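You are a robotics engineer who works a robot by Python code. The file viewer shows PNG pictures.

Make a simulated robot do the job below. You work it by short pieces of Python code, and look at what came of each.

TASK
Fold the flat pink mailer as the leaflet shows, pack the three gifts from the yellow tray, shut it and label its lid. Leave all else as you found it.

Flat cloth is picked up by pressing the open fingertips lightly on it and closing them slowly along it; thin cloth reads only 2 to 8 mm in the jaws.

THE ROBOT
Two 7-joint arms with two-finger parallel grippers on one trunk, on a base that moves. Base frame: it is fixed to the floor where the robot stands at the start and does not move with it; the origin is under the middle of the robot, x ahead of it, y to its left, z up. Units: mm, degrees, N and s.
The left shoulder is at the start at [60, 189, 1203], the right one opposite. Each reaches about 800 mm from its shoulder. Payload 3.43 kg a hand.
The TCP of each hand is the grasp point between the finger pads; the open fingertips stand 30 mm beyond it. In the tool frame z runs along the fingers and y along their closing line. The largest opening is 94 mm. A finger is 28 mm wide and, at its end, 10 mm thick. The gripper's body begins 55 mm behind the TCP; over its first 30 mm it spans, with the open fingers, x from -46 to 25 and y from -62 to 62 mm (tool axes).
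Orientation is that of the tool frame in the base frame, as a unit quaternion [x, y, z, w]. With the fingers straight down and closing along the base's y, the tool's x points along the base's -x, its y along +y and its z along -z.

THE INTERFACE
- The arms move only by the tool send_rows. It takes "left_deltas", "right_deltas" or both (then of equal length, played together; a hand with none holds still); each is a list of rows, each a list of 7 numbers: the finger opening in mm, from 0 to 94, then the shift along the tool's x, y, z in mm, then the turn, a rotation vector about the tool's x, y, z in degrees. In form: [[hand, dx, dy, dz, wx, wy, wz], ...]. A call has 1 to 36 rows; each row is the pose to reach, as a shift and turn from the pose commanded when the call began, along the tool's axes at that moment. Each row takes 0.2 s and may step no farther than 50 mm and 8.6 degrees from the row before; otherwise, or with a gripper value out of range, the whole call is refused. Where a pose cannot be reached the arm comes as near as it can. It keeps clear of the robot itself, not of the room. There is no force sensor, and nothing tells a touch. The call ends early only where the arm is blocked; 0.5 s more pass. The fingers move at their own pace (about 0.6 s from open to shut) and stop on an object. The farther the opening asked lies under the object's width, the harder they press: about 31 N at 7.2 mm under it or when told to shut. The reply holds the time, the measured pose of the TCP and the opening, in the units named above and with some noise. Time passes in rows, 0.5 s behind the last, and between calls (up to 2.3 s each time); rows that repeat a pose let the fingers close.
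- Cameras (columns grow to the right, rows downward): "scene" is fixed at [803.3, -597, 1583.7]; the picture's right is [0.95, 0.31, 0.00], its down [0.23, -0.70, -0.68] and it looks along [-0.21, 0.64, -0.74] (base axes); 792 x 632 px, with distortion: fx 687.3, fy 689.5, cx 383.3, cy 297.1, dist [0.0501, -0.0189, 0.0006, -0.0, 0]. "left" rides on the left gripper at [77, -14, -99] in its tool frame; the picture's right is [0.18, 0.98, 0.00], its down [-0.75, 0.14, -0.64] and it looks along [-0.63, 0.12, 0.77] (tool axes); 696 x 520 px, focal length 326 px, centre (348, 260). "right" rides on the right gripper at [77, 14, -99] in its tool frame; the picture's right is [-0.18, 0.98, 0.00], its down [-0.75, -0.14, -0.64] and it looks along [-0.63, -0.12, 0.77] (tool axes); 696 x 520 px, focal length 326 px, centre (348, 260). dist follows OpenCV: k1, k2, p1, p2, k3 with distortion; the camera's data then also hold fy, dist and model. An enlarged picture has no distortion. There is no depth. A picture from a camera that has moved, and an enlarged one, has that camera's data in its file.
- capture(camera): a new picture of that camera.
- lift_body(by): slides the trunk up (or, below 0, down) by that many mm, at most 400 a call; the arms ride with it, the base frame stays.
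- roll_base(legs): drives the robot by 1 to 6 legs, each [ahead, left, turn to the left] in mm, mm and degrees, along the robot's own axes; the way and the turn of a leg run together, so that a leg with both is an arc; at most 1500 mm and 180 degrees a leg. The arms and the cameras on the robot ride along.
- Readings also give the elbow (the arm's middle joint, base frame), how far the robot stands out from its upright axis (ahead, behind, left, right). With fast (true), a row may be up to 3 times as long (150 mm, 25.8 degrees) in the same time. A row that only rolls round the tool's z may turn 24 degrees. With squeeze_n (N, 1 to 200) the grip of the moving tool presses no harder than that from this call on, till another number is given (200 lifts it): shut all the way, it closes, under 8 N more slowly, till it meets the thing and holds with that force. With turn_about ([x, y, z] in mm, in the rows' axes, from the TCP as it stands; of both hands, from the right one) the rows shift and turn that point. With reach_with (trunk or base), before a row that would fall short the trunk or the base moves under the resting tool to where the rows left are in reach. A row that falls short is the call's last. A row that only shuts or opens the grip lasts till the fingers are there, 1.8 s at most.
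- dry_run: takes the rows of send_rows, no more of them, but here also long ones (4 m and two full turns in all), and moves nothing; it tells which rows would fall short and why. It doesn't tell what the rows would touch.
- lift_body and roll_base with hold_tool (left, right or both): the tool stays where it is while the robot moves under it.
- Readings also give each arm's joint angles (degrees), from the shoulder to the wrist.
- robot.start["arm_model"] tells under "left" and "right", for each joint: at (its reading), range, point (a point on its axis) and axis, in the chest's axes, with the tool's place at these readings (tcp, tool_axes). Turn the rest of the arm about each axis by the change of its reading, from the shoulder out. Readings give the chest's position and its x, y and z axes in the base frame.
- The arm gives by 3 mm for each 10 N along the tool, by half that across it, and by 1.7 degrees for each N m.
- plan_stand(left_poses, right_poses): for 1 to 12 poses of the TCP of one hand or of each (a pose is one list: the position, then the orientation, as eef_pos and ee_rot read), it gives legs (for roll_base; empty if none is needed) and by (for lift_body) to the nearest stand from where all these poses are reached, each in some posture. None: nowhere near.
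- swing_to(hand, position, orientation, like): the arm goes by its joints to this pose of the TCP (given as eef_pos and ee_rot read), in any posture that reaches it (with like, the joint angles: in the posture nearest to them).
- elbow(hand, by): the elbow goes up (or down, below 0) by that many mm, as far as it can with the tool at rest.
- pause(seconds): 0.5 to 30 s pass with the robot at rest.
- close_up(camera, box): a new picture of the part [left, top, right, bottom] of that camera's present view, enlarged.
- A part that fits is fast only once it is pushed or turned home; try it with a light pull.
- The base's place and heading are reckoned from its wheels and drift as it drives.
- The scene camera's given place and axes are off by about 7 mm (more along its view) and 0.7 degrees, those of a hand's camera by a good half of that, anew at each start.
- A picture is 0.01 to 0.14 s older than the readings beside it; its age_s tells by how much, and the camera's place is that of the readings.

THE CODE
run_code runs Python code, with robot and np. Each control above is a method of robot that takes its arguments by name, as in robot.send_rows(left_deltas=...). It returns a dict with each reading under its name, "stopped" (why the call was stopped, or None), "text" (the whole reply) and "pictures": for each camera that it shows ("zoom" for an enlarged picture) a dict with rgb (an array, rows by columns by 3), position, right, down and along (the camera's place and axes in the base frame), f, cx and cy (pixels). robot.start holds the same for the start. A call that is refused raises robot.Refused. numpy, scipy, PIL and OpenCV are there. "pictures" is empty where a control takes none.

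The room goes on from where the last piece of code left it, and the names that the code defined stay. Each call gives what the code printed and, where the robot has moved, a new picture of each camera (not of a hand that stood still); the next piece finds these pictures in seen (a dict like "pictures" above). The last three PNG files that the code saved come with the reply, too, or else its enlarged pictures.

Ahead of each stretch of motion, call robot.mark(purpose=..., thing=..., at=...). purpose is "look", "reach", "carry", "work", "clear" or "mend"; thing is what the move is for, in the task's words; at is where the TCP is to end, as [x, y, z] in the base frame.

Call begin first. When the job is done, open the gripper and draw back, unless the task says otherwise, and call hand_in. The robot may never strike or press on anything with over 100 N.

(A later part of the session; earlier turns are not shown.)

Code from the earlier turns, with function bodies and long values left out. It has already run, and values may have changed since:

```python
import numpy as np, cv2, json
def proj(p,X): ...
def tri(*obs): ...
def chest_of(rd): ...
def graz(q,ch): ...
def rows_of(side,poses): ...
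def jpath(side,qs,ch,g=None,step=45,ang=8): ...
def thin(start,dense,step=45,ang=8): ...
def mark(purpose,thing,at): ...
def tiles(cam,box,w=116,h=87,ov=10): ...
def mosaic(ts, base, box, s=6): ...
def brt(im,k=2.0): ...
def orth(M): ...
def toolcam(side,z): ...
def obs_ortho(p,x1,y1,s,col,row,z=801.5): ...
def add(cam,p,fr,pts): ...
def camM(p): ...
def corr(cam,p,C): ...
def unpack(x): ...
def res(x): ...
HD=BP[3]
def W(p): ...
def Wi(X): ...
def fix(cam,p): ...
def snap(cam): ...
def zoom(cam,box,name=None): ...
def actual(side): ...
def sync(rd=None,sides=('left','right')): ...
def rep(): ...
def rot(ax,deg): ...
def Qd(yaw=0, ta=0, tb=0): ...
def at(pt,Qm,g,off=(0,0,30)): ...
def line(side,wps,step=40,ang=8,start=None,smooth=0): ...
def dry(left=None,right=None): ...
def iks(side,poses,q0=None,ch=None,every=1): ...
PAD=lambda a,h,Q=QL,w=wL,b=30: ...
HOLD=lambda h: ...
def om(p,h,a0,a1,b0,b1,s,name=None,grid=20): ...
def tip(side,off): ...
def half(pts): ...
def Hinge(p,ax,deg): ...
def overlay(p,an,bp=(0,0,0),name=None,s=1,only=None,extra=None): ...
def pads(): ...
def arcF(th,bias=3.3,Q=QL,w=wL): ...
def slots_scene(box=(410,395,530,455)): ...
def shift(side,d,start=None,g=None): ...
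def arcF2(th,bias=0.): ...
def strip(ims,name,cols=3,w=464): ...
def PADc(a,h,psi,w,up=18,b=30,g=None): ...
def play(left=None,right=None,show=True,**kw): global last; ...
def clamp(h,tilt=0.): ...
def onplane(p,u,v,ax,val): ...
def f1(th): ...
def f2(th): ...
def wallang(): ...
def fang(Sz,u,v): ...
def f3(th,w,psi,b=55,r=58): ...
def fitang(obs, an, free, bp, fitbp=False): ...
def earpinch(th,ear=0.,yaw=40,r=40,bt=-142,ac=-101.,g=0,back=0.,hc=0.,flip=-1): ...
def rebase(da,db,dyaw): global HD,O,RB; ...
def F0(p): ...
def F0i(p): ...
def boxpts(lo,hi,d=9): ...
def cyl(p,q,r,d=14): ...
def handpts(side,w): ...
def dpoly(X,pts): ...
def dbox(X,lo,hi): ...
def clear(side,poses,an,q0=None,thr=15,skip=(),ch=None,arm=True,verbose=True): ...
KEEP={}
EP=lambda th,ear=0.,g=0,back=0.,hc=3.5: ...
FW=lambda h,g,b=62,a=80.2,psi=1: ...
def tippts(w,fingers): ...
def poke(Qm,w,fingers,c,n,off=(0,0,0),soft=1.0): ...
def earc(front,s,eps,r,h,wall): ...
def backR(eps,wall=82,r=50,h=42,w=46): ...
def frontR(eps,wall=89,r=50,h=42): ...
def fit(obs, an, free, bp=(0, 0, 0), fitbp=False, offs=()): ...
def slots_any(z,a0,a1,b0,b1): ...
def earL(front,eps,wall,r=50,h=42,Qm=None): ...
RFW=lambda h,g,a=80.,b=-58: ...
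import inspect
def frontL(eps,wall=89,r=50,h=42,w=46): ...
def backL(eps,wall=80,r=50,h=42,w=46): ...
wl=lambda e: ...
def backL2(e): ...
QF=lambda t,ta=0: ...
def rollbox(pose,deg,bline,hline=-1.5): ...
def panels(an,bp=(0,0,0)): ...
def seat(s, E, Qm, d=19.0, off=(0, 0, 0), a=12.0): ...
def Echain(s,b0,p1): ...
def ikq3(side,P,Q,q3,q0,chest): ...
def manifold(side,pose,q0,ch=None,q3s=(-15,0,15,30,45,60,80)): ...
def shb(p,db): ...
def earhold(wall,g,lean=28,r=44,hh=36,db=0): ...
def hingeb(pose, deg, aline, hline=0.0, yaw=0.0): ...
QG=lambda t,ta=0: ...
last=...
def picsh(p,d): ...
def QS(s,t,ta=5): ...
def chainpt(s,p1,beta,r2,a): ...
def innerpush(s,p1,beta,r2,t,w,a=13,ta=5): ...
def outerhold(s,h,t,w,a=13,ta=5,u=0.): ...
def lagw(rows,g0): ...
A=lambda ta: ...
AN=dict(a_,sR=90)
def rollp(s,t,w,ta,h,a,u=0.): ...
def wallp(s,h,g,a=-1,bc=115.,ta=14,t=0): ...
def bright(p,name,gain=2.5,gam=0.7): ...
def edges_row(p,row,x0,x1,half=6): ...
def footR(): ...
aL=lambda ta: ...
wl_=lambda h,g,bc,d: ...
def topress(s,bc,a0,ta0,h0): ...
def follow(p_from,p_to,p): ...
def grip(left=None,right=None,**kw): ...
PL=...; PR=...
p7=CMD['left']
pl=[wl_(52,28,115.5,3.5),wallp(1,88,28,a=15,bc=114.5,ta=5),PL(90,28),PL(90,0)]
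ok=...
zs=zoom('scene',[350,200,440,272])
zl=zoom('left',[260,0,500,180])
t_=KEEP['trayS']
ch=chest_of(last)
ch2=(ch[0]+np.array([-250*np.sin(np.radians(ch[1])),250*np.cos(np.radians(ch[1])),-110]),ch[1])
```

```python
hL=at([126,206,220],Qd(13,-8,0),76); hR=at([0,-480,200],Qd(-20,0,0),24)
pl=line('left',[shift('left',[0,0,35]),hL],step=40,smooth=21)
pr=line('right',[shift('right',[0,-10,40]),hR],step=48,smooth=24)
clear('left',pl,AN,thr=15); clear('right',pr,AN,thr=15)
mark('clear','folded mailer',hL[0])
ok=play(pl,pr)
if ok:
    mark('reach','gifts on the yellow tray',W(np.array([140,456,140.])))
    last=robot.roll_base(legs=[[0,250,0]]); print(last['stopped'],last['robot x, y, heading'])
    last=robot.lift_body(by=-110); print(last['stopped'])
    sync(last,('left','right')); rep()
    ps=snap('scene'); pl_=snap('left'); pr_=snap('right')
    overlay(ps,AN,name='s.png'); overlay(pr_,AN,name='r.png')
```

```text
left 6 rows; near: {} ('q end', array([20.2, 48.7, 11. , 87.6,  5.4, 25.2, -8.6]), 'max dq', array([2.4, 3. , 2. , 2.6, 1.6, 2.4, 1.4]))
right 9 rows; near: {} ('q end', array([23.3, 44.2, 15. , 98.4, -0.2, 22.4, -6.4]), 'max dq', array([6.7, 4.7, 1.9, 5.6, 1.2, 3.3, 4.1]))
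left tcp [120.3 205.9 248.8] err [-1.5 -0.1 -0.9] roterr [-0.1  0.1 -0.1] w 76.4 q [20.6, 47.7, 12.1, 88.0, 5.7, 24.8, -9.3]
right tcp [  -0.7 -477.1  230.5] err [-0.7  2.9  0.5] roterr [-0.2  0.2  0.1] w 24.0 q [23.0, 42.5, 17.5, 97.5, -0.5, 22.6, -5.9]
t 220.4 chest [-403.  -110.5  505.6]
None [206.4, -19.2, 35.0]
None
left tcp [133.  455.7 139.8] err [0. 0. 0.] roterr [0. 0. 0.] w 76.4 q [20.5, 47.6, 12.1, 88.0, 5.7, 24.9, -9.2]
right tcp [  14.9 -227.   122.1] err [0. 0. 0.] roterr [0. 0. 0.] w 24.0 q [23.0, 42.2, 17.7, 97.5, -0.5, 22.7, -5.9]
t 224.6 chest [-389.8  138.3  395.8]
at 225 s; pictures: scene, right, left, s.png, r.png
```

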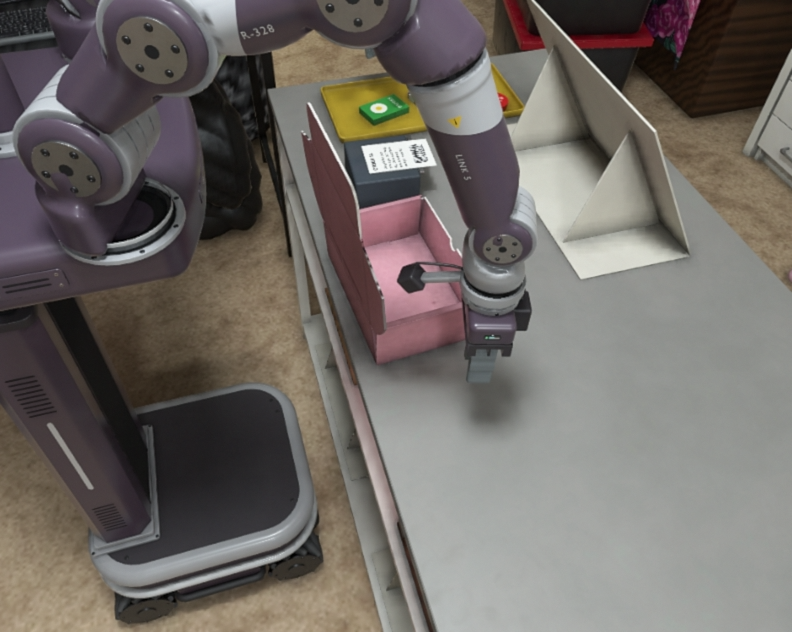

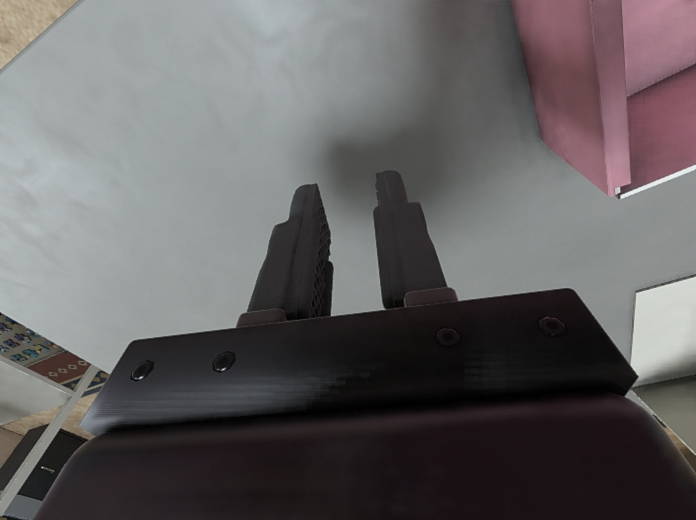

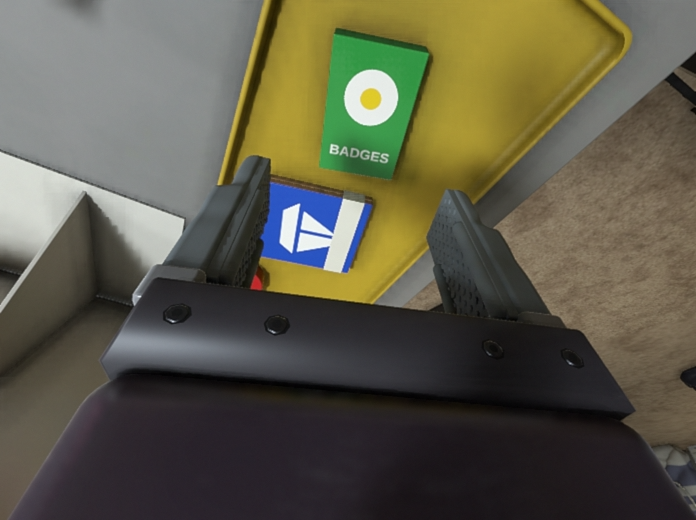

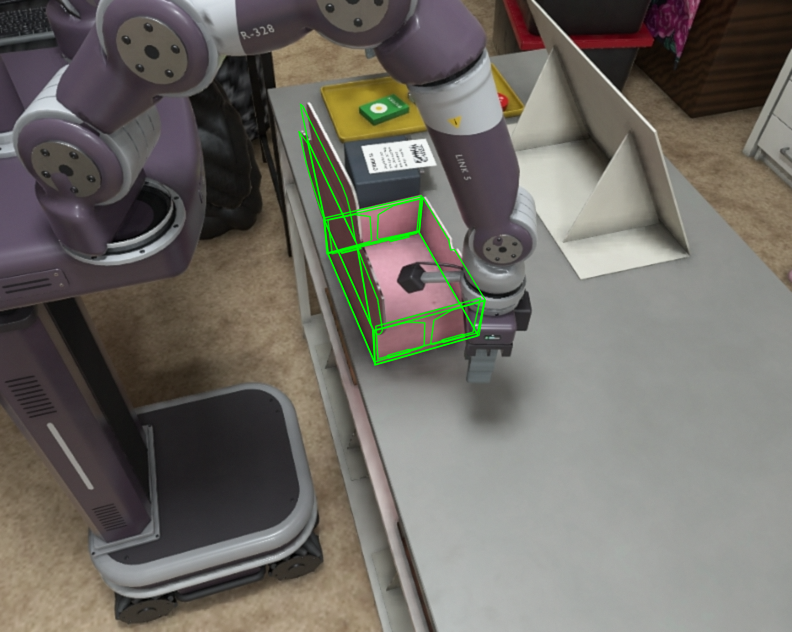

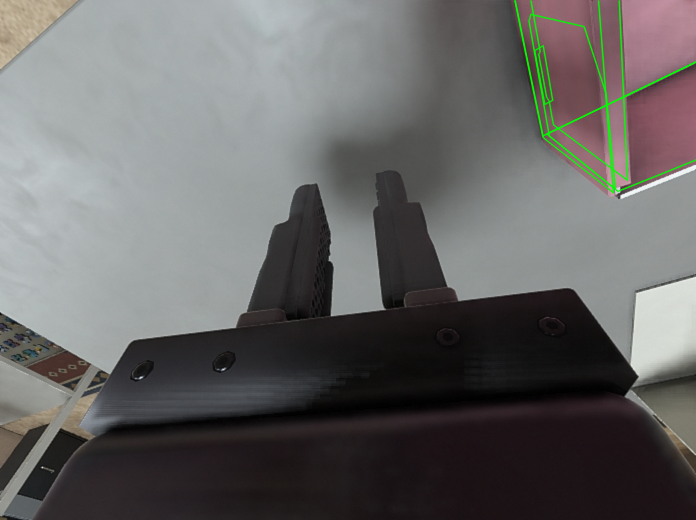

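```python
zb=zoom('left',[270,15,490,180],'zb.png'); zc=zoom('left',[245,165,395,277],'zc.png'); zs=zoom('scene',[345,80,425,144],'zs.png')
```

```text
at 225 s; pictures: zb.png, zc.png, zs.png
```

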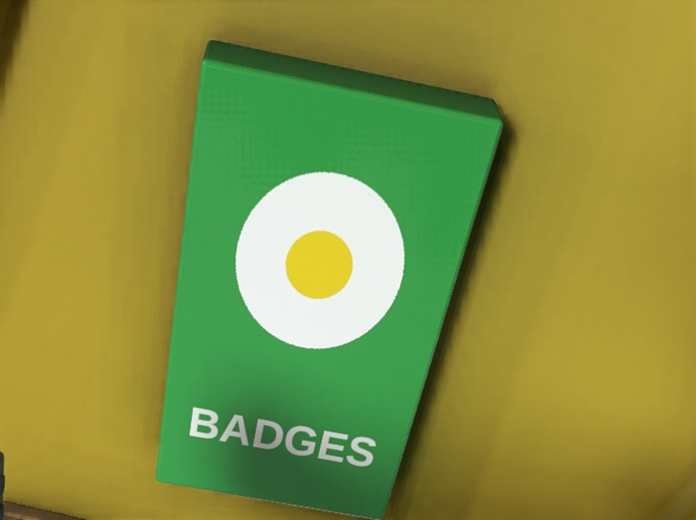

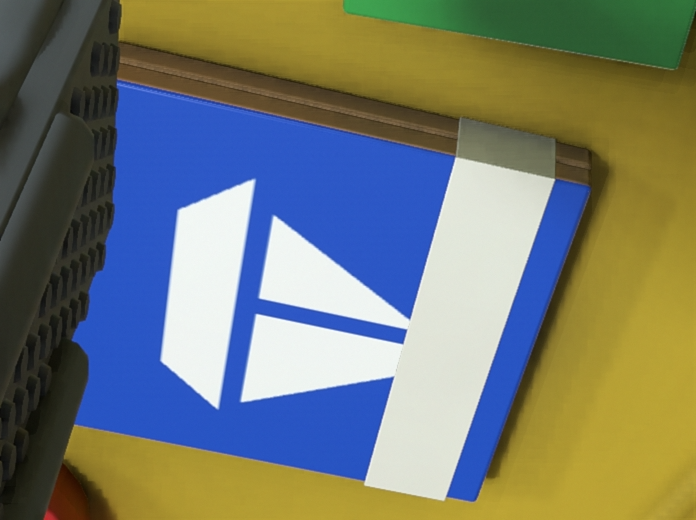

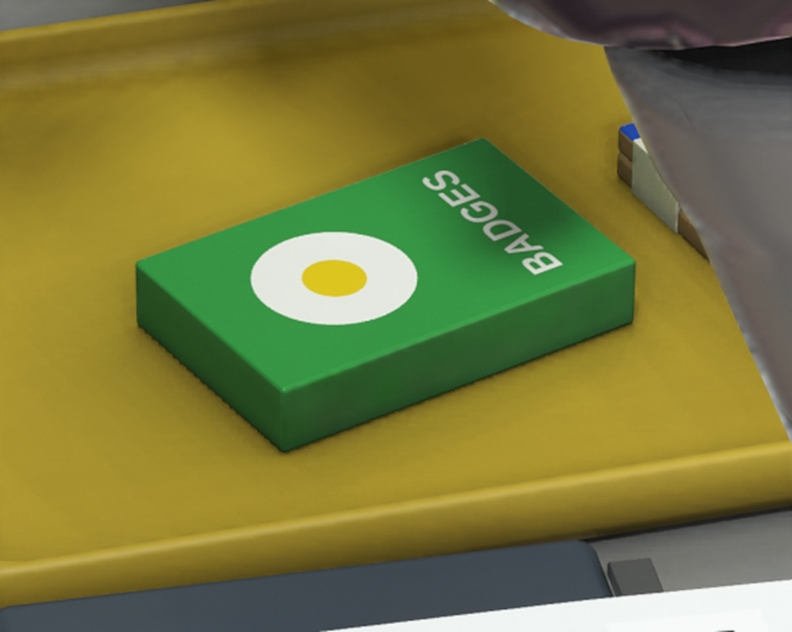

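```python
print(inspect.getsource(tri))
pairs=[((203,61),(284,390)),((503,121),(137,263)),((157,481),(635,262)),((384,519),(483,139)),((208,41),(285,451))]
for (u,v),(x,y) in pairs: 
    r=tri([(zb,u,v),(zs,x,y)]); print(r if not isinstance(r,np.ndarray) else Wi(r))
for h in (20,22,24):
    C=np.array([onplane(zb,u,v,'h',h) for (u,v),_ in pairs[:4]]); print(h,C.mean(0),np.linalg.norm(C[0]-C[1]),np.linalg.norm(C[0]-C[2]),np.degrees(np.arctan2(*(C[2]+C[3]-C[0]-C[1])[1::-1])))
print('height',onplane(zs,285,451,'a',onplane(zs,284,390,'h',20)[0]))
for h in (14,17,20):
    print(h,[np.round(onplane(zc,u,v,'h',h),1) for u,v in ((591,186),(477,501),(120,82),(78,425))])
print(onplane(zc,590,149,'h',4))
```

```text
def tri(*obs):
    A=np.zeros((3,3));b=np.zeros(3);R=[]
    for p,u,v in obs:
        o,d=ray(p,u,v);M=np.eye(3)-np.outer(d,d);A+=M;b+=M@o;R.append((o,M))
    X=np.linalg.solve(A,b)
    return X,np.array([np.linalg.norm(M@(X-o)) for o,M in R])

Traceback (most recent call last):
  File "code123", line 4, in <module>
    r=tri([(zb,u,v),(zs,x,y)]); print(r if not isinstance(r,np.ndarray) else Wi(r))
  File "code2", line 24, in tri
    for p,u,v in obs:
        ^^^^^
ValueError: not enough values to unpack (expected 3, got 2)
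at 225 s; pictures: none, as the robot has not moved
```

```python
for (u,v),(x,y) in pairs: 
    X,e=tri((zb,u,v),(zs,x,y)); print(Wi(X),e)
for h in (20,22,24):
    C=np.array([onplane(zb,u,v,'h',h) for (u,v),_ in pairs[:4]]); print(h,C.mean(0),np.linalg.norm(C[0]-C[1]),np.linalg.norm(C[0]-C[2]),np.degrees(np.arctan2(*(C[2]+C[3]-C[0]-C[1])[1::-1])))
print('height',onplane(zs,285,451,'a',onplane(zs,284,390,'h',20)[0]))
for h in (14,17,20):
    print(h,[np.round(onplane(zc,u,v,'h',h),1) for u,v in ((591,186),(477,501),(120,82),(78,425))])
print(onplane(zc,590,149,'h',4))
```

```text
[104.9 424.   17.5] [1.4 1.4]
[ 91.6 476.4  17.4] [1.6 1.6]
[187.2 445.   16. ] [1.2 1.2]
[174.1 498.5  15.3] [1.3 1.3]
[105.  423.8   3.7] [1.4 1.4]
20 [136.5 460.4  20. ] 53.51918242431812 82.95873245371504 14.289077210513236
22 [135.7 460.   22. ] 53.00896157398946 82.16785200492315 14.289077210513243
24 [134.9 459.6  24. ] 52.498740723660845 81.37697155613128 14.289077210513266
height [105.2 420.2   6.3]
14 [array([201.1, 496.4,  14. ]), array([288.5, 512.2,  14. ]), array([215.9, 414.9,  14. ]), array([304. , 426.9,  14. ])]
17 [array([199.1, 495.4,  17. ]), array([285.3, 511. ,  17. ]), array([213.6, 415. ,  17. ]), array([300.5, 426.8,  17. ])]
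20 [array([197. , 494.4,  20. ]), array([282. , 509.7,  20. ]), array([211.4, 415.1,  20. ]), array([297. , 426.8,  20. ])]
[200.6 496.    4. ]
at 225 s; pictures: none, as the robot has not moved
```

```python
def QY(yaw,tau):  # lean the wrist by tau toward the camera side, then turn about the upright
    return rot('z',yaw)@Qd(0,-tau,0)
Qb=QY(14.3,-6); gb=np.array([138.5,461,7.5])
pl=line('left',[at(gb+[0,0,35],Qb,72),at(gb,Qb,72)],step=35,smooth=12)
qs=clear('left',pl,AN,thr=15); print(qs[-1])
mark('reach','badges',pl[-1][0])
ok=play(pl,None)
if ok: ok=grip(left=0,squeeze_n=15)
```

```text
left 3 rows; near: {('fing', 'table'): (7.0, 2)} ('q end', array([20.2, 73.4,  6.1, 64. , -0.4, 42.7, -2. ]), 'max dq', array([ 0.3, 10.7,  3.4, 10.8,  2. , 10.2,  2.6]))
[20.2 73.4  6.1 64.  -0.4 42.7 -2. ]
left tcp [144.4 462.9  36.9] err [ 2.8  1.2 -0.4] roterr [-0.  -0.   0.1] w 72.5 q [19.9, 73.6, 6.3, 62.7, -0.2, 43.4, -2.0]
right tcp [  14.4 -229.1  121.7] err [-0.5 -2.1 -0.4] roterr [ 0. -0. -0.] w 24.0 q [23.1, 42.4, 17.7, 97.4, -0.4, 22.7, -5.9]
t 225.6 chest [-390.3  138.1  396.5]
left tcp [145.6 461.7  37.5] err [ 4.1 -0.   0.1] roterr [-0.   0.   0.1] w 53.9 q [19.9, 73.6, 6.3, 62.6, -0.2, 43.5, -2.0]
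right tcp [  14.3 -229.4  121.4] err [-0.6 -2.4 -0.7] roterr [ 0.   0.1 -0.1] w 24.0 q [23.0, 42.5, 17.6, 97.2, -0.5, 22.8, -5.9]
t 226.9 chest [-389.2  138.5  394.7]
at 227 s; pictures: scene, left
```

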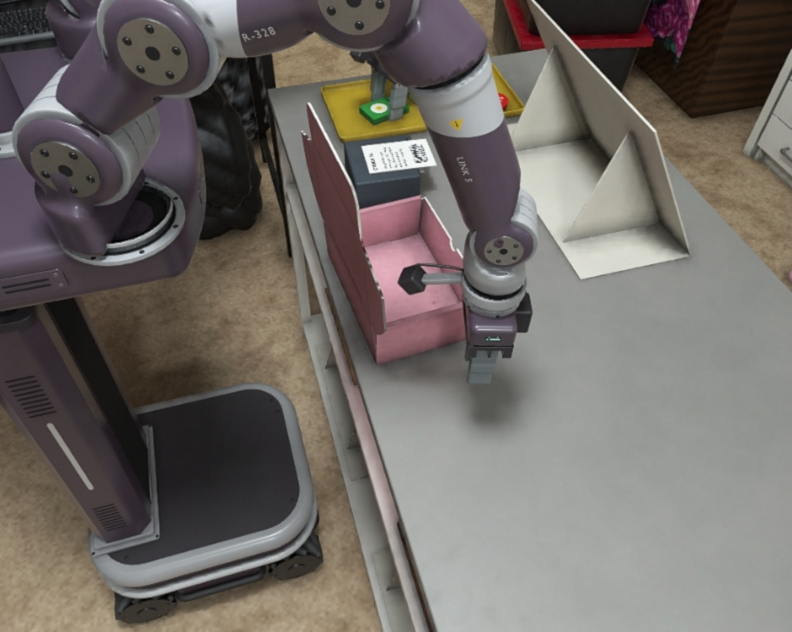

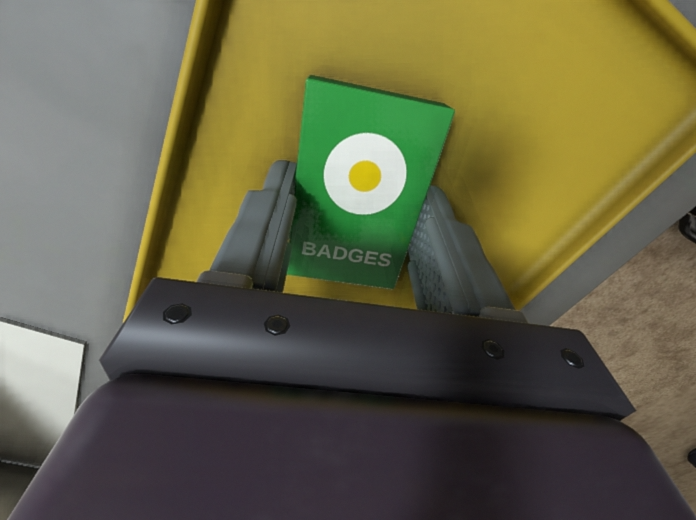

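```python
Qp=QY(0,-6); pb_=np.array([13,52,8.])
wps=[at(gb+[0,0,70],Qb,0),at([115,400,128],QY(12,-6),0),at([36,130,132],QY(2,-6),0),at(pb_+[3,0,105],Qp,0),at(pb_+[0,0,16],Qp,0)]
pl=line('left',wps,step=46,smooth=27)+[at(pb_+[0,0,4],Qp,0),at(pb_,Qp,0)]
qs=clear('left',[(p[0],p[1],54.) for p in pl],dict(AN,lid=-2),thr=25)
for p in pl: print(Wi(p[0]+p[1]@[0,0,30]))
mark('carry','badges',pl[-1][0])
ok=play(pl,None)
pl_=snap('left'); overlay(picsh(pl_,[0,0,2.0]),AN,name='l.png')
```

```text
left 15 rows; near: {('cam', 't'): (21.5, 11), ('fing', 'feL'): (19.0, 14), ('fing', 'sL'): (21.5, 14), ('fing', 'iL'): (15.4, 14), ('cam', 'lid'): (10.5, 14), ('fing', 'table'): (7.5, 14), ('fing', 'base'): (5.0, 14), ('fing', 'beL'): (19.8, 14), ('body', 'f'): (19.5, 14), ('body', 'feL'): (16.9, 14), ('body', 'sL'): (13.1, 14), ('body', 'iL'): (12.7, 14)} ('q end', array([-33.6,  62.8,  13.3,  79.2,   7.4,  29.8,  30.6]), 'max dq', array([6.3, 7.7, 1.5, 7.2, 0.9, 3.5, 4.2]))
[138.5 460.9  53. ]
[131.4 442.5  92.7]
[118.3 408.1 119.3]
[105.1 366.1 128.5]
[ 92.3 322.4 129.1]
[ 79.5 278.8 129.8]
[ 66.8 235.2 130.4]
[ 54.  191.5 131.1]
[ 41.3 147.9 131.5]
[ 29.4 104.4 125.8]
[ 18.7  63.  111.7]
[14.5 52.  69.5]
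[13. 52. 24.]
[13. 52. 12.]
[13. 52.  8.]
left tcp [15.8 51.5 39.1] err [-0.3 -0.5  1.3] roterr [ 0.1 -0.1  0.1] w 53.6 q [-33.8, 61.0, 16.5, 77.1, 7.1, 30.3, 31.0]
right tcp [  14.4 -229.7  121.3] err [-0.4 -2.7 -0.8] roterr [ 0.   0.1 -0.1] w 24.0 q [23.0, 42.4, 17.6, 97.3, -0.5, 22.7, -5.8]
t 231.1 chest [-389.2  137.5  394.9]
at 231 s; pictures: scene, left, l.png
```

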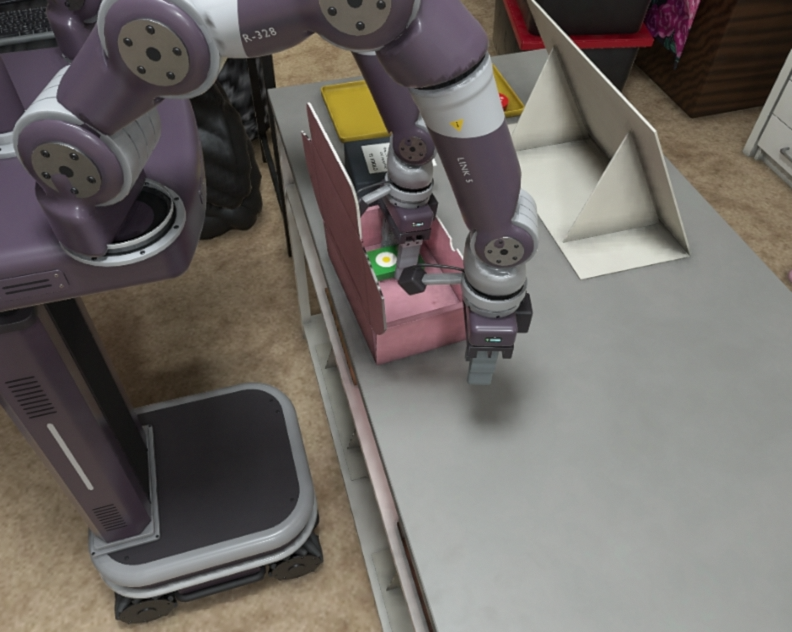

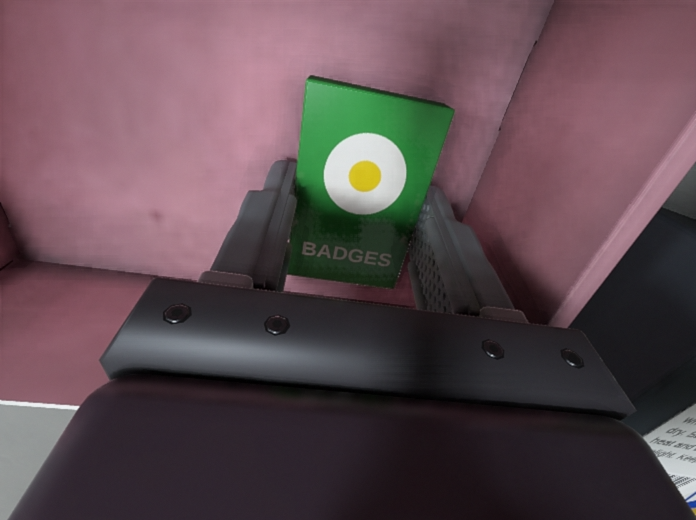

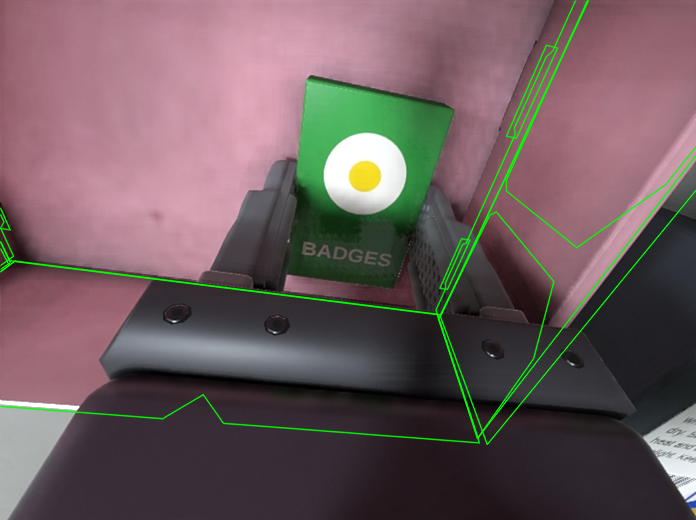

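```python
zl=zoom('left',[450,20,600,150]); bright(zl,'zl.png',1.5)
mark('clear','badges',at(pb_+[3,0,100],Qp,66)[0])
ok=grip(left=66)
Qc=QY(10.3,12); gc=np.array([252.6,460.7,8.])+3*np.array([np.cos(np.radians(10.3)),np.sin(np.radians(10.3)),0])
wps=[at(pb_+[6,0,100],Qp,66),at([70,170,128],QY(3,0),80),at([215,400,110],QY(9,10),94),at(gc+[0,0,50],Qc,94),at(gc+[0,0,20],Qc,94)]
pl=line('left',wps,step=46,smooth=27)
qs=clear('left',pl,dict(AN,lid=-2),thr=25)
if ok and last['left_width']>62:
    mark('reach','coasters',pl[-1][0]); ok=play(pl,None)
zc=zoom('left',[190,40,550,310],'zc.png')
```

```text
left tcp [17.1 53.  40.2] err [1.  1.  2.3] roterr [ 0.3 -0.   0.2] w 65.9 q [-33.7, 61.1, 16.5, 77.1, 7.0, 30.4, 31.0]
right tcp [  14.4 -229.7  121.3] err [-0.4 -2.7 -0.8] roterr [ 0.   0.1 -0.1] w 24.0 q [23.0, 42.4, 17.6, 97.3, -0.5, 22.7, -5.8]
t 231.7 chest [-389.2  137.5  394.9]
left 14 rows; near: {('fing', 'feL'): (13.0, 0), ('fing', 'beL'): (20.1, 0), ('fing', 'sL'): (15.5, 0), ('fing', 'iL'): (9.4, 0), ('cam', 'lid'): (16.1, 0), ('cam', 't'): (23.6, 1)} ('q end', array([17.4, 79.3,  3.4, 49. ,  1.2, 36.5, -4.5]), 'max dq', array([5.4, 9. , 2.9, 9.1, 2. , 3.9, 3.9]))
left tcp [251.4 463.9  56.2] err [ 2.   3.8 -1.1] roterr [-0.2  0.1 -0.1] w 93.8 q [17.5, 78.9, 5.2, 46.8, 1.9, 37.1, -5.4]
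right tcp [  15.1 -228.7  121. ] err [ 0.2 -1.7 -1.1] roterr [-0.  -0.1  0. ] w 24.0 q [23.0, 42.4, 17.7, 97.4, -0.4, 22.7, -6.0]
t 235.7 chest [-388.9  138.5  395.8]
at 236 s; pictures: scene, left, zl.png, zc.png
```

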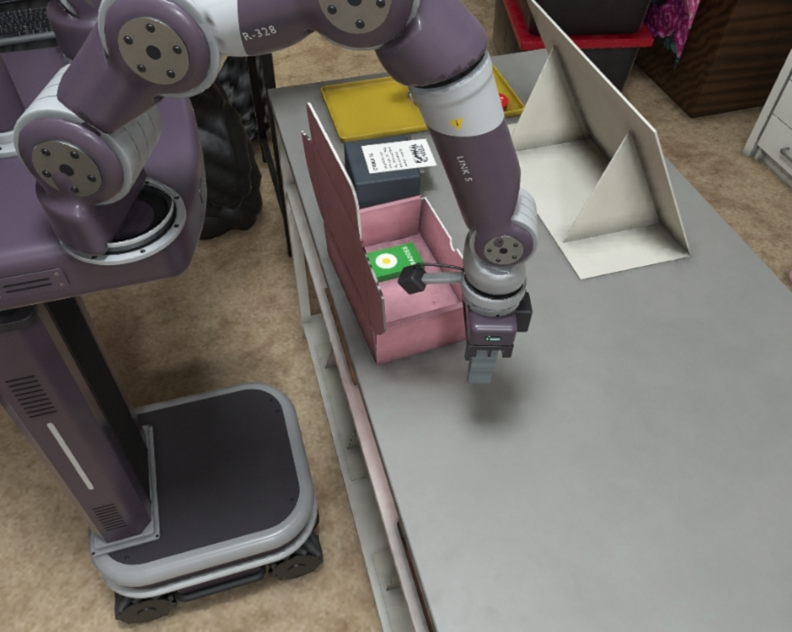

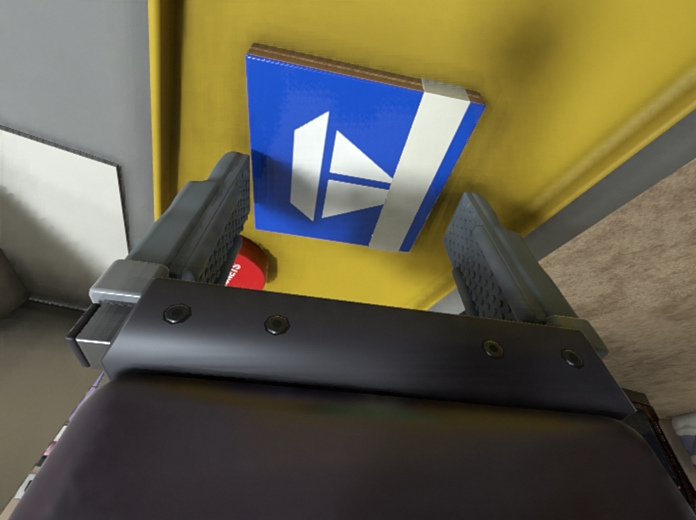

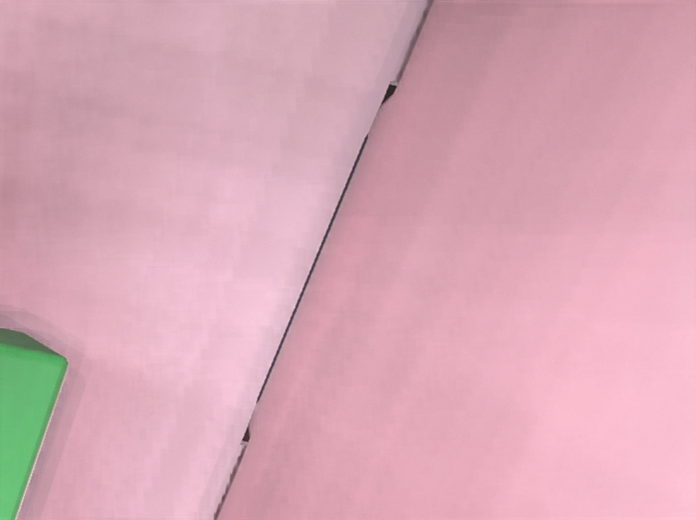

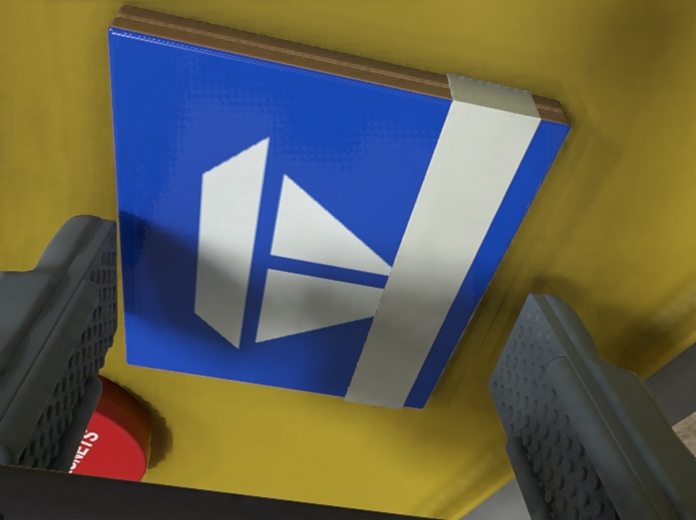

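```python
P,Q=actual('left')
for h in (13,14.5,16):
    C=np.array([onplane(zc,u,v,'h',h) for u,v in ((108,28),(571,125),(424,407),(127,363))])
    print(h,C.mean(0),[round(np.linalg.norm(C[i]-C[(i+1)%4]),1) for i in range(4)],np.degrees(np.arctan2(*(C[2]+C[3]-C[0]-C[1])[1::-1])))
tips=[Wi(P+Q@[13.7,sy*46.9,30]) for sy in (-1,1)]; print(tips, proj(zc,W(np.array(tips))))
print([onplane(zc,u,v,'h',tips[0][2]) for u,v in ((115,221),(530,296))])
print(onplane(zc,122,6,'a',onplane(zc,108,28,'h',14.5)[0]))
```

```text
13 [256.8 460.8  13. ] [np.float64(90.4), np.float64(89.6), np.float64(90.5), np.float64(89.7)] 10.080048905797936
14.5 [255.7 460.4  14.5] [np.float64(89.3), np.float64(88.5), np.float64(89.4), np.float64(88.7)] 10.080048905797964
16 [254.6 460.1  16. ] [np.float64(88.2), np.float64(87.4), np.float64(88.3), np.float64(87.6)] 10.080048905797936
[array([252.6, 416.3,  24.3]), array([236.1, 508.7,  23.9])] [[115.5 220.2]
 [531.2 292.6]]
[array([252.9, 416.3,  24.3]), array([236.8, 508.8,  24.3])]
[220.  408.9   3.6]
at 236 s; pictures: none, as the robot has not moved
```

```python
lat=np.array([-0.175,0.985,0]); gc2=gc-4.0*lat; Qc=QY(10.1,12)
mark('reach','coasters',at(gc2,Qc,94)[0])
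ok=play([at(gc2+[0,0,12],Qc,94)],None)
zc=zoom('left',[190,40,550,310],'zc.png')
```

```text
left tcp [251.9 458.7  47.8] err [ 1.8  2.5 -1.5] roterr [-0.2 -0.   0. ] w 93.8 q [17.1, 80.6, 4.9, 45.3, 1.7, 37.1, -4.9]
right tcp [  15.1 -228.7  121. ] err [ 0.2 -1.7 -1.1] roterr [-0.  -0.1  0. ] w 24.0 q [23.1, 42.4, 17.7, 97.4, -0.4, 22.7, -6.0]
t 236.5 chest [-388.9  138.5  395.8]
at 237 s; pictures: scene, left, zc.png
```

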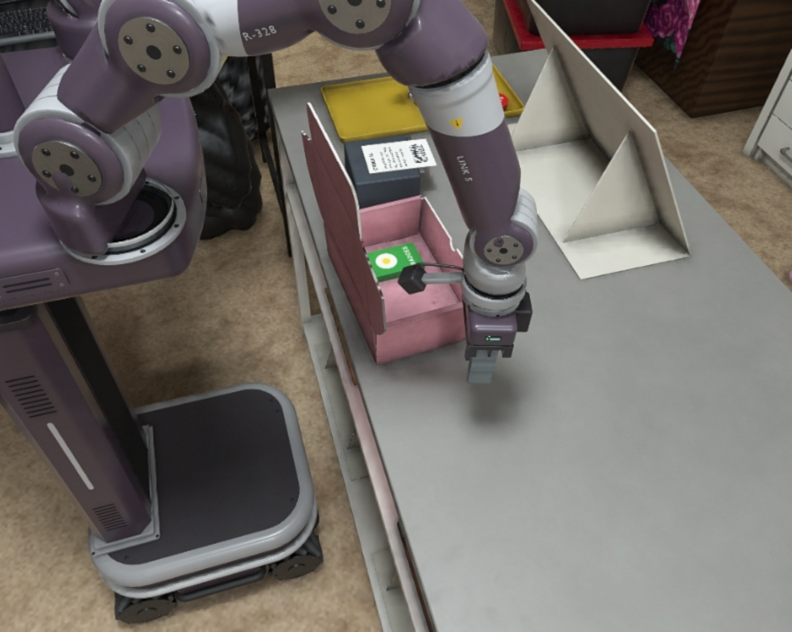

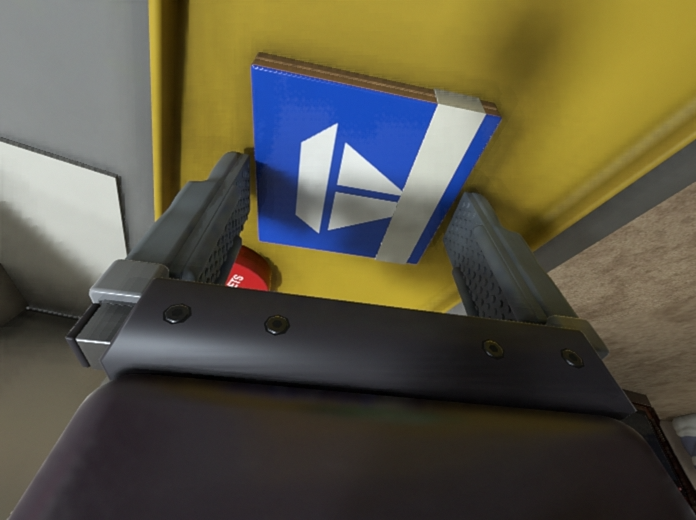

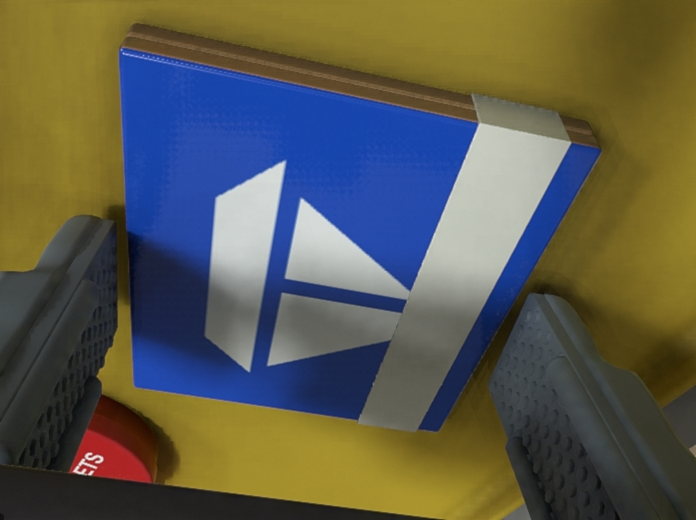

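```python
g1=gc2+[0,0,1.3]
ok=play([at(g1+[0,0,4],Qc,94),at(g1,Qc,94)],None)
if ok: ok=grip(left=0,squeeze_n=18)
print(last['left_width'])
pc_=np.array([4,-50,9.3]); Qq=QY(-90,12)
wps=[at(g1+[0,0,45],Qc,0),at([215,395,122],QY(-12,12),0),at([95,190,132],QY(-62,12),0),at([16,0,128],Qq,0),at(pc_+[0,2,95],Qq,0),at(pc_+[0,0,16],Qq,0)]
pl=line('left',wps,step=46,ang=8.3,smooth=24)+[at(pc_+[0,0,4],Qq,0),at(pc_,Qq,0)]
qs=clear('left',[(p[0],p[1],89.) for p in pl],dict(AN,lid=-2),thr=25)
for p in pl: print(Wi(p[0]+p[1]@[0,0,30]))
```

```text
left tcp [251.6 457.9  39.5] err [1.4 1.7 0.8] roterr [-0.2 -0.  -0. ] w 93.8 q [16.9, 82.4, 4.6, 43.9, 1.6, 37.0, -4.6]
right tcp [  14.9 -228.9  121. ] err [ 0.  -1.9 -1.1] roterr [-0.  -0.1  0. ] w 24.0 q [23.0, 42.4, 17.7, 97.4, -0.4, 22.7, -6.0]
t 237.4 chest [-389.2  138.2  395.9]
left tcp [252.  457.8  37.7] err [ 1.9  1.6 -0.9] roterr [-0.  -0.1  0. ] w 89.4 q [16.8, 82.3, 4.7, 44.1, 1.4, 36.9, -4.4]
right tcp [  14.9 -228.8  121. ] err [ 0.  -1.8 -1.1] roterr [-0.  -0.1  0. ] w 24.0 q [23.0, 42.4, 17.6, 97.4, -0.4, 22.7, -5.9]
t 237.9 chest [-389.3  138.3  395.9]
89.4
left 19 rows; near: {('fing', 'f'): (13.9, 18), ('fing', 'lid'): (23.7, 18), ('fing', 'table'): (7.4, 18), ('fing', 'base'): (4.9, 18), ('fing', 'b'): (21.9, 18), ('body', 'lid'): (22.9, 18), ('body', 'f'): (18.7, 18), ('body', 'b'): (24.7, 18)} ('q end', array([-41.5,  60.3,  22.5,  69. ,  24. ,  21.4, -66.8]), 'max dq', array([6.1, 8.4, 2.8, 8.2, 3. , 2.7, 9.3]))
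[253.3 452.9  53.6]
[240.3 433.1  80.6]
[224.9 409.9 105.8]
[207.9 382.5 121.7]
[188.5 349.  124.2]
[168.9 315.1 125.9]
[149.1 281.4 127.5]
[129.3 247.7 129.2]
[109.4 214.1 130.8]
[ 90.3 177.9 131.6]
[ 72.4 135.4 130.9]
[ 54.8  92.9 130. ]
[ 37.1  50.5 129.1]
[ 19.8   8.1 127. ]
[  7.8 -32.6 111.1]
[  4.  -48.8  70.9]
[  4.  -50.   25.3]
[  4.  -50.   13.3]
[  4.  -50.    9.3]
at 238 s; pictures: scene, left
```

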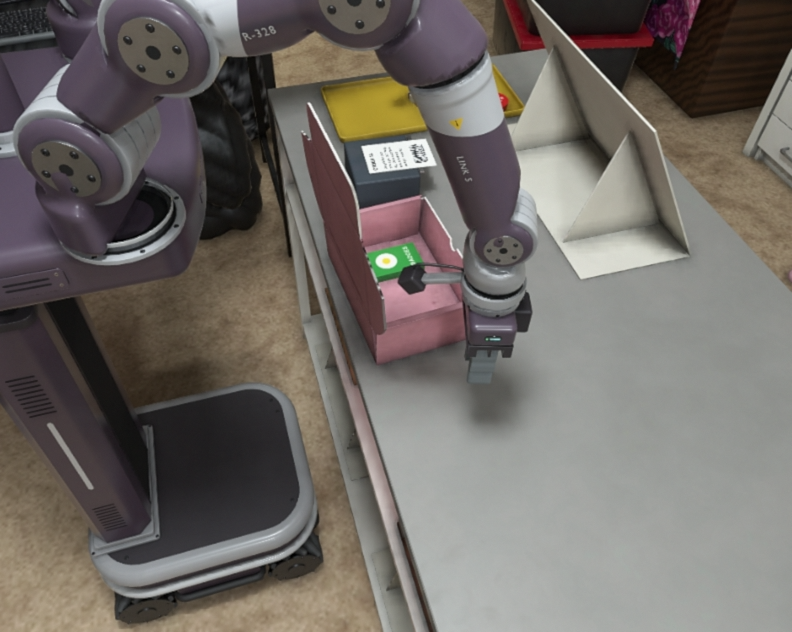

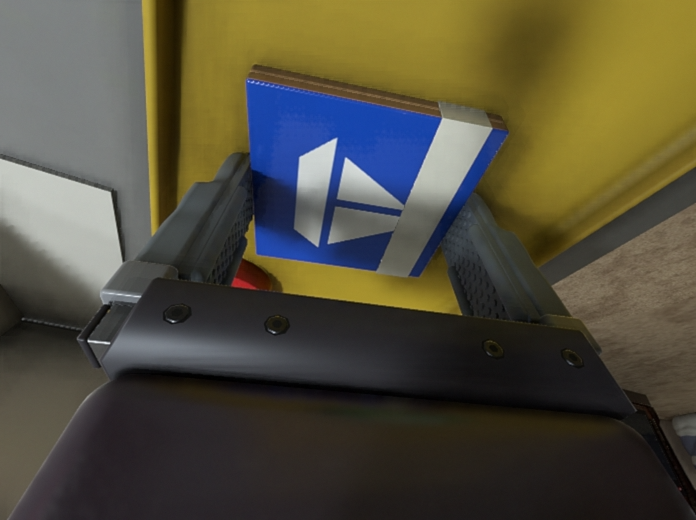

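```python
mark('carry','coasters',pl[-1][0])
ok=play(pl,None)
pl_=snap('left'); overlay(picsh(pl_,[0,0,2.0]),AN,name='l.png')
```

```text
left tcp [  6.1 -41.7  38. ] err [ 2.1  2.  -0.6] roterr [-0.2  0.1 -0.1] w 89.4 q [-41.2, 60.9, 22.0, 69.3, 24.7, 21.0, -68.2]
right tcp [  13.9 -229.   121. ] err [-0.9 -2.1 -1.1] roterr [0.  0.1 0. ] w 24.0 q [22.9, 41.3, 21.0, 95.0, -0.5, 22.9, -5.8]
t 242.6 chest [-390.   136.7  399. ]
at 243 s; pictures: scene, left, l.png
```

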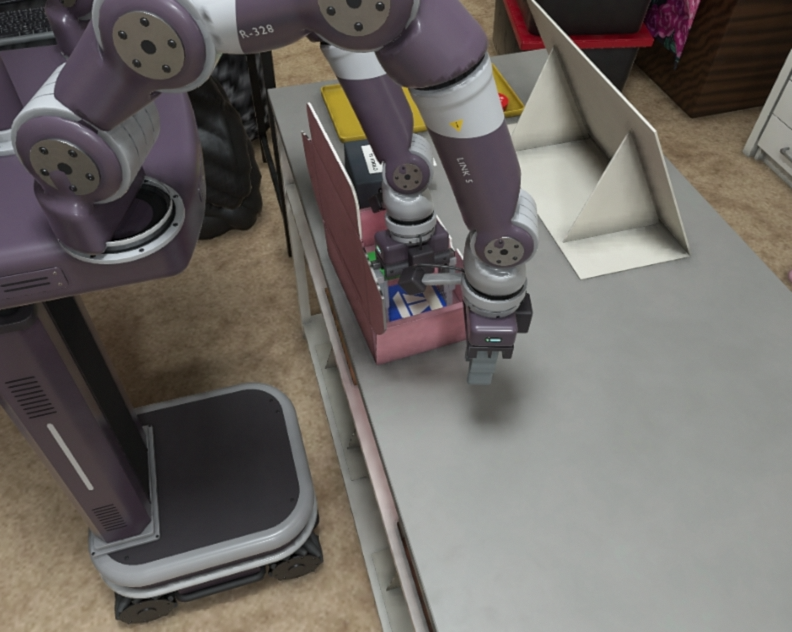

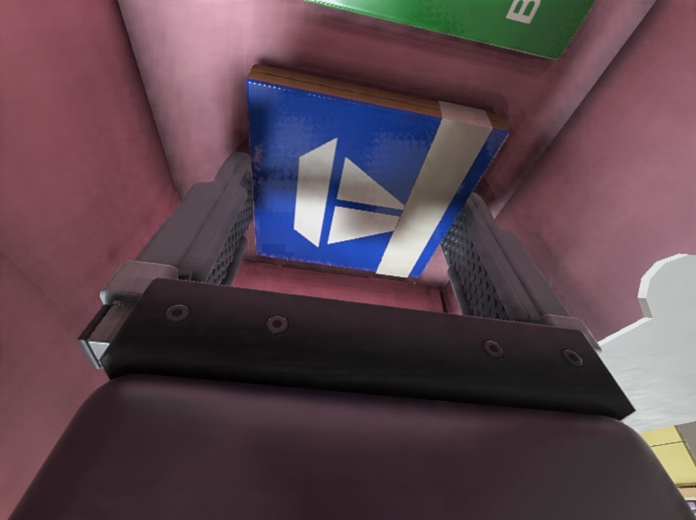

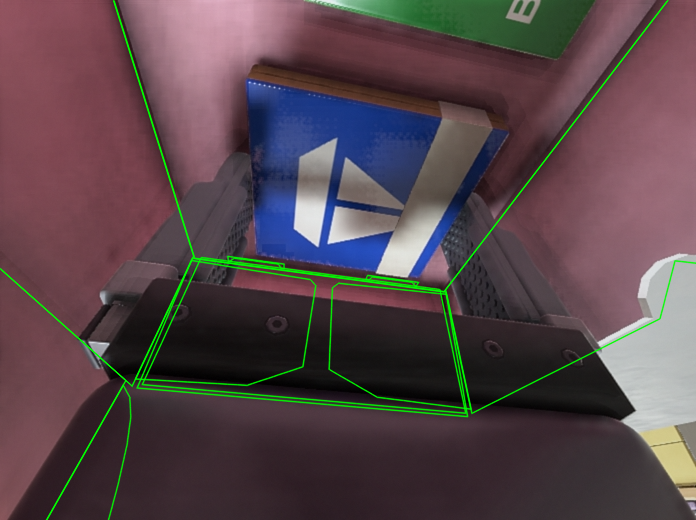

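```python
zl=zoom('left',[230,230,470,330]); bright(zl,'zl.png',1.6)
mark('clear','coasters',at(pc_+[0,4,100],Qq,94)[0])
ok=grip(left=94)
Qt=QY(-2,34); gt=np.array([353,405,13.])
wps=[at(pc_+[2,4,95],Qq,94),at([70,110,130],QY(-68,16),90),at([220,330,115],QY(-22,28),80),at(gt+[-38,0,52],Qt,76),at(gt+[-22,0,34],Qt,76)]
pl=line('left',wps,step=46,ang=8.3,smooth=24)
qs=clear('left',pl,dict(AN,lid=-2),thr=30)
clear('left',[at(gt,Qt,76)],AN,q0=qs[-1],thr=40)
dry(pl+[at(gt,Qt,76)])
if ok and last['left_width']>92:
    mark('reach','fridge magnets tin',pl[-1][0]); ok=play(pl,None)
zc=zoom('left',[170,20,530,290],'zc.png')
```

```text
left tcp [  5.5 -41.8  38.1] err [ 1.5  2.  -0.5] roterr [-0.2  0.1 -0.1] w 94.2 q [-41.3, 60.9, 22.0, 69.3, 24.6, 21.0, -68.0]
right tcp [  13.9 -229.   121. ] err [-0.9 -2.1 -1.1] roterr [0.  0.1 0. ] w 24.0 q [22.9, 41.3, 21.0, 95.0, -0.5, 22.9, -5.8]
t 243.3 chest [-390.   136.8  399. ]
left 15 rows; near: {('fing', 'f'): (12.0, 0), ('fing', 'b'): (21.9, 0), ('fing', 'lid'): (22.1, 0), ('body', 'lid'): (26.9, 0), ('fing', 'stand'): (-7.4, 13), ('fing', 'stand2'): (8.1, 14), ('body', 'stand'): (2.1, 14)} ('q end', array([ 13.2,  78.7,   4.5,  53.6,  33.8,  11.7, -43. ]), 'max dq', array([ 6.1, 15.3, 13. ,  7.3, 18.7,  2.9, 21.8]))
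left 1 rows; near: {('fing', 'table'): (6.2, 0), ('fing', 'stand'): (7.5, 0), ('fing', 'stand2'): (8.4, 0), ('body', 'stand'): (-0.5, 0), ('body', 'stand2'): (9.0, 0)} 
16 rows: every row is in reach
left tcp [317.6 401.2  70.3] err [ 3.4 -4.4 -1.6] roterr [-0.1  0.1  0. ] w 76.1 q [12.4, 80.3, 1.5, 55.1, 33.9, 11.4, -42.3]
right tcp [  14.8 -228.7  121.1] err [-0.1 -1.7 -1. ] roterr [ 0.   0.1 -0. ] w 24.0 q [23.0, 41.2, 21.0, 95.1, -0.4, 22.8, -6.0]
t 248.0 chest [-389.3  138.8  399.8]
at 248 s; pictures: scene, left, zl.png, zc.png
```

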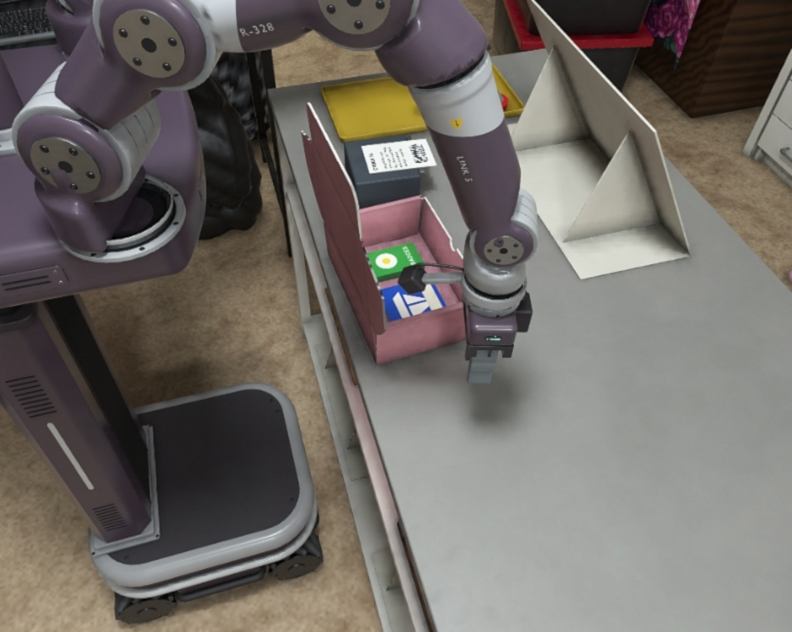

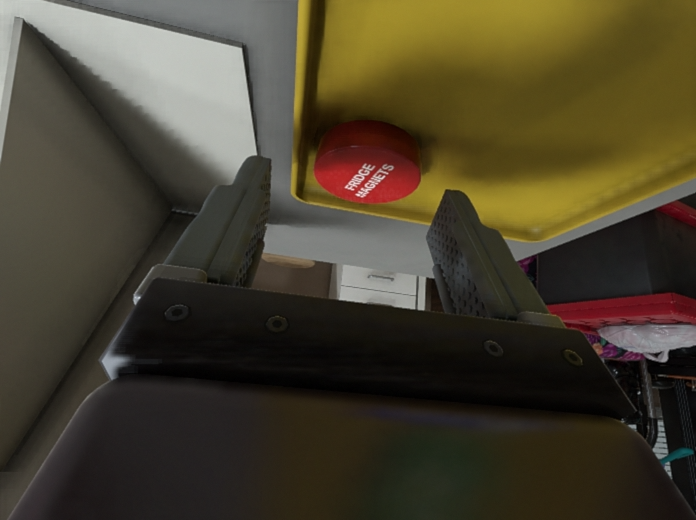

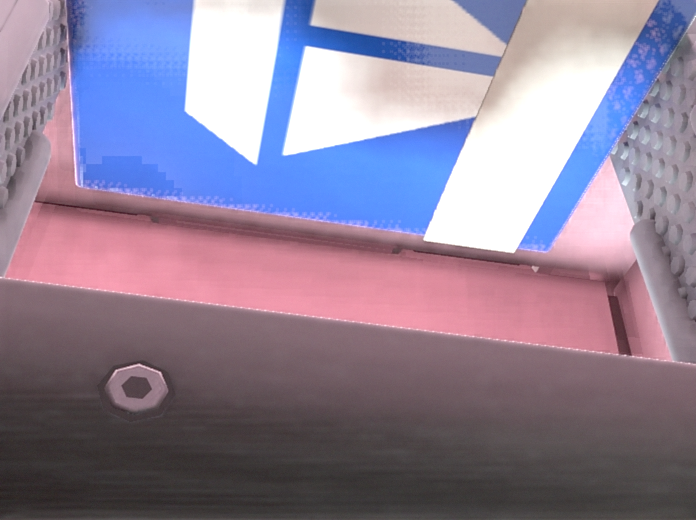

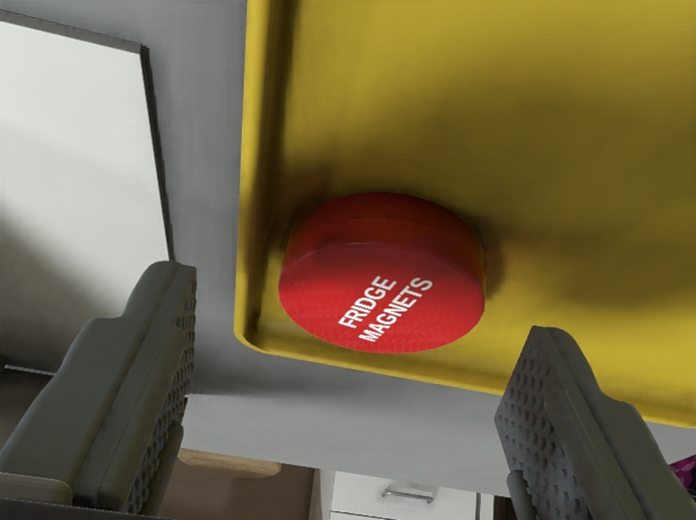

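```python
def circfit(pts):
    A=np.c_[2*pts[:,0],2*pts[:,1],np.ones(len(pts))]; s=np.linalg.lstsq(A,(pts[:,:2]**2).sum(1),rcond=None)[0]; r=np.sqrt(s[2]+s[0]**2+s[1]**2); return s[:2],r,np.linalg.norm(pts[:,:2]-s[:2],axis=1)-r
top=[(279,285),(290,318),(330,343),(390,353),(440,346),(475,325),(485,297),(470,272),(430,251),(375,242),(325,246),(293,262)]
bot=[(290,236),(320,204),(375,192),(430,202),(470,225)]
cb=circfit(np.array([onplane(zc,u,v,'h',3.5) for u,v in bot])); print('bottom',cb)
for h in (17,19,21,23): print(h,circfit(np.array([onplane(zc,u,v,'h',h) for u,v in top]))[:2])
zr=zoom('left',[270,60,370,220]); bright(zr,'zr.png',1.5)
for h in (3,8,12,15):
    print(h,'outer',onplane(zc,241,150,'h',h),onplane(zc,235,320,'h',h),'rim inner top',onplane(zc,257,150,'h',h),'floor edge',onplane(zc,280,150,'h',h))
print('scene rim', [np.round(onplane(KEEP['trayS'],u,v,'h',h),1) for u,v,h in ((700,372,12),(700,380,0),(600,385,12),(600,394,0))])
P,Q=actual('left'); print(Wi(P+Q@[0,0,30]))
```

```text
bottom (array([358.3, 407.7]), np.float64(28.203524724802215), array([-0.1,  0.1,  0.1, -0.3,  0.2]))
17 (array([360.7, 407.9]), np.float64(29.612537026040812))
19 (array([357.3, 407.5]), np.float64(28.995015728258913))
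21 (array([354. , 407.1]), np.float64(28.377494430474812))
23 (array([350.7, 406.7]), np.float64(27.759973132690465))
3 outer [325.3 367.1   3. ] [408.8 361.9   3. ] rim inner top [324.4 370.9   3. ] floor edge [323.2 376.3   3. ]
8 outer [319.7 368.1   8. ] [399.4 363.1   8. ] rim inner top [318.8 371.7   8. ] floor edge [317.6 376.8   8. ]
12 outer [315.2 368.8  12. ] [391.8 364.   12. ] rim inner top [314.3 372.3  12. ] floor edge [313.2 377.3  12. ]
15 outer [311.8 369.4  15. ] [386.1 364.8  15. ] rim inner top [311.  372.8  15. ] floor edge [309.9 377.6  15. ]
scene rim [array([359.3, 361.1,  12. ]), array([365.7, 370.4,   0. ]), array([304.9, 367.3,  12. ]), array([310.3, 375.9,   0. ])]
[334.4 400.5  45.4]
at 248 s; pictures: zr.png
```

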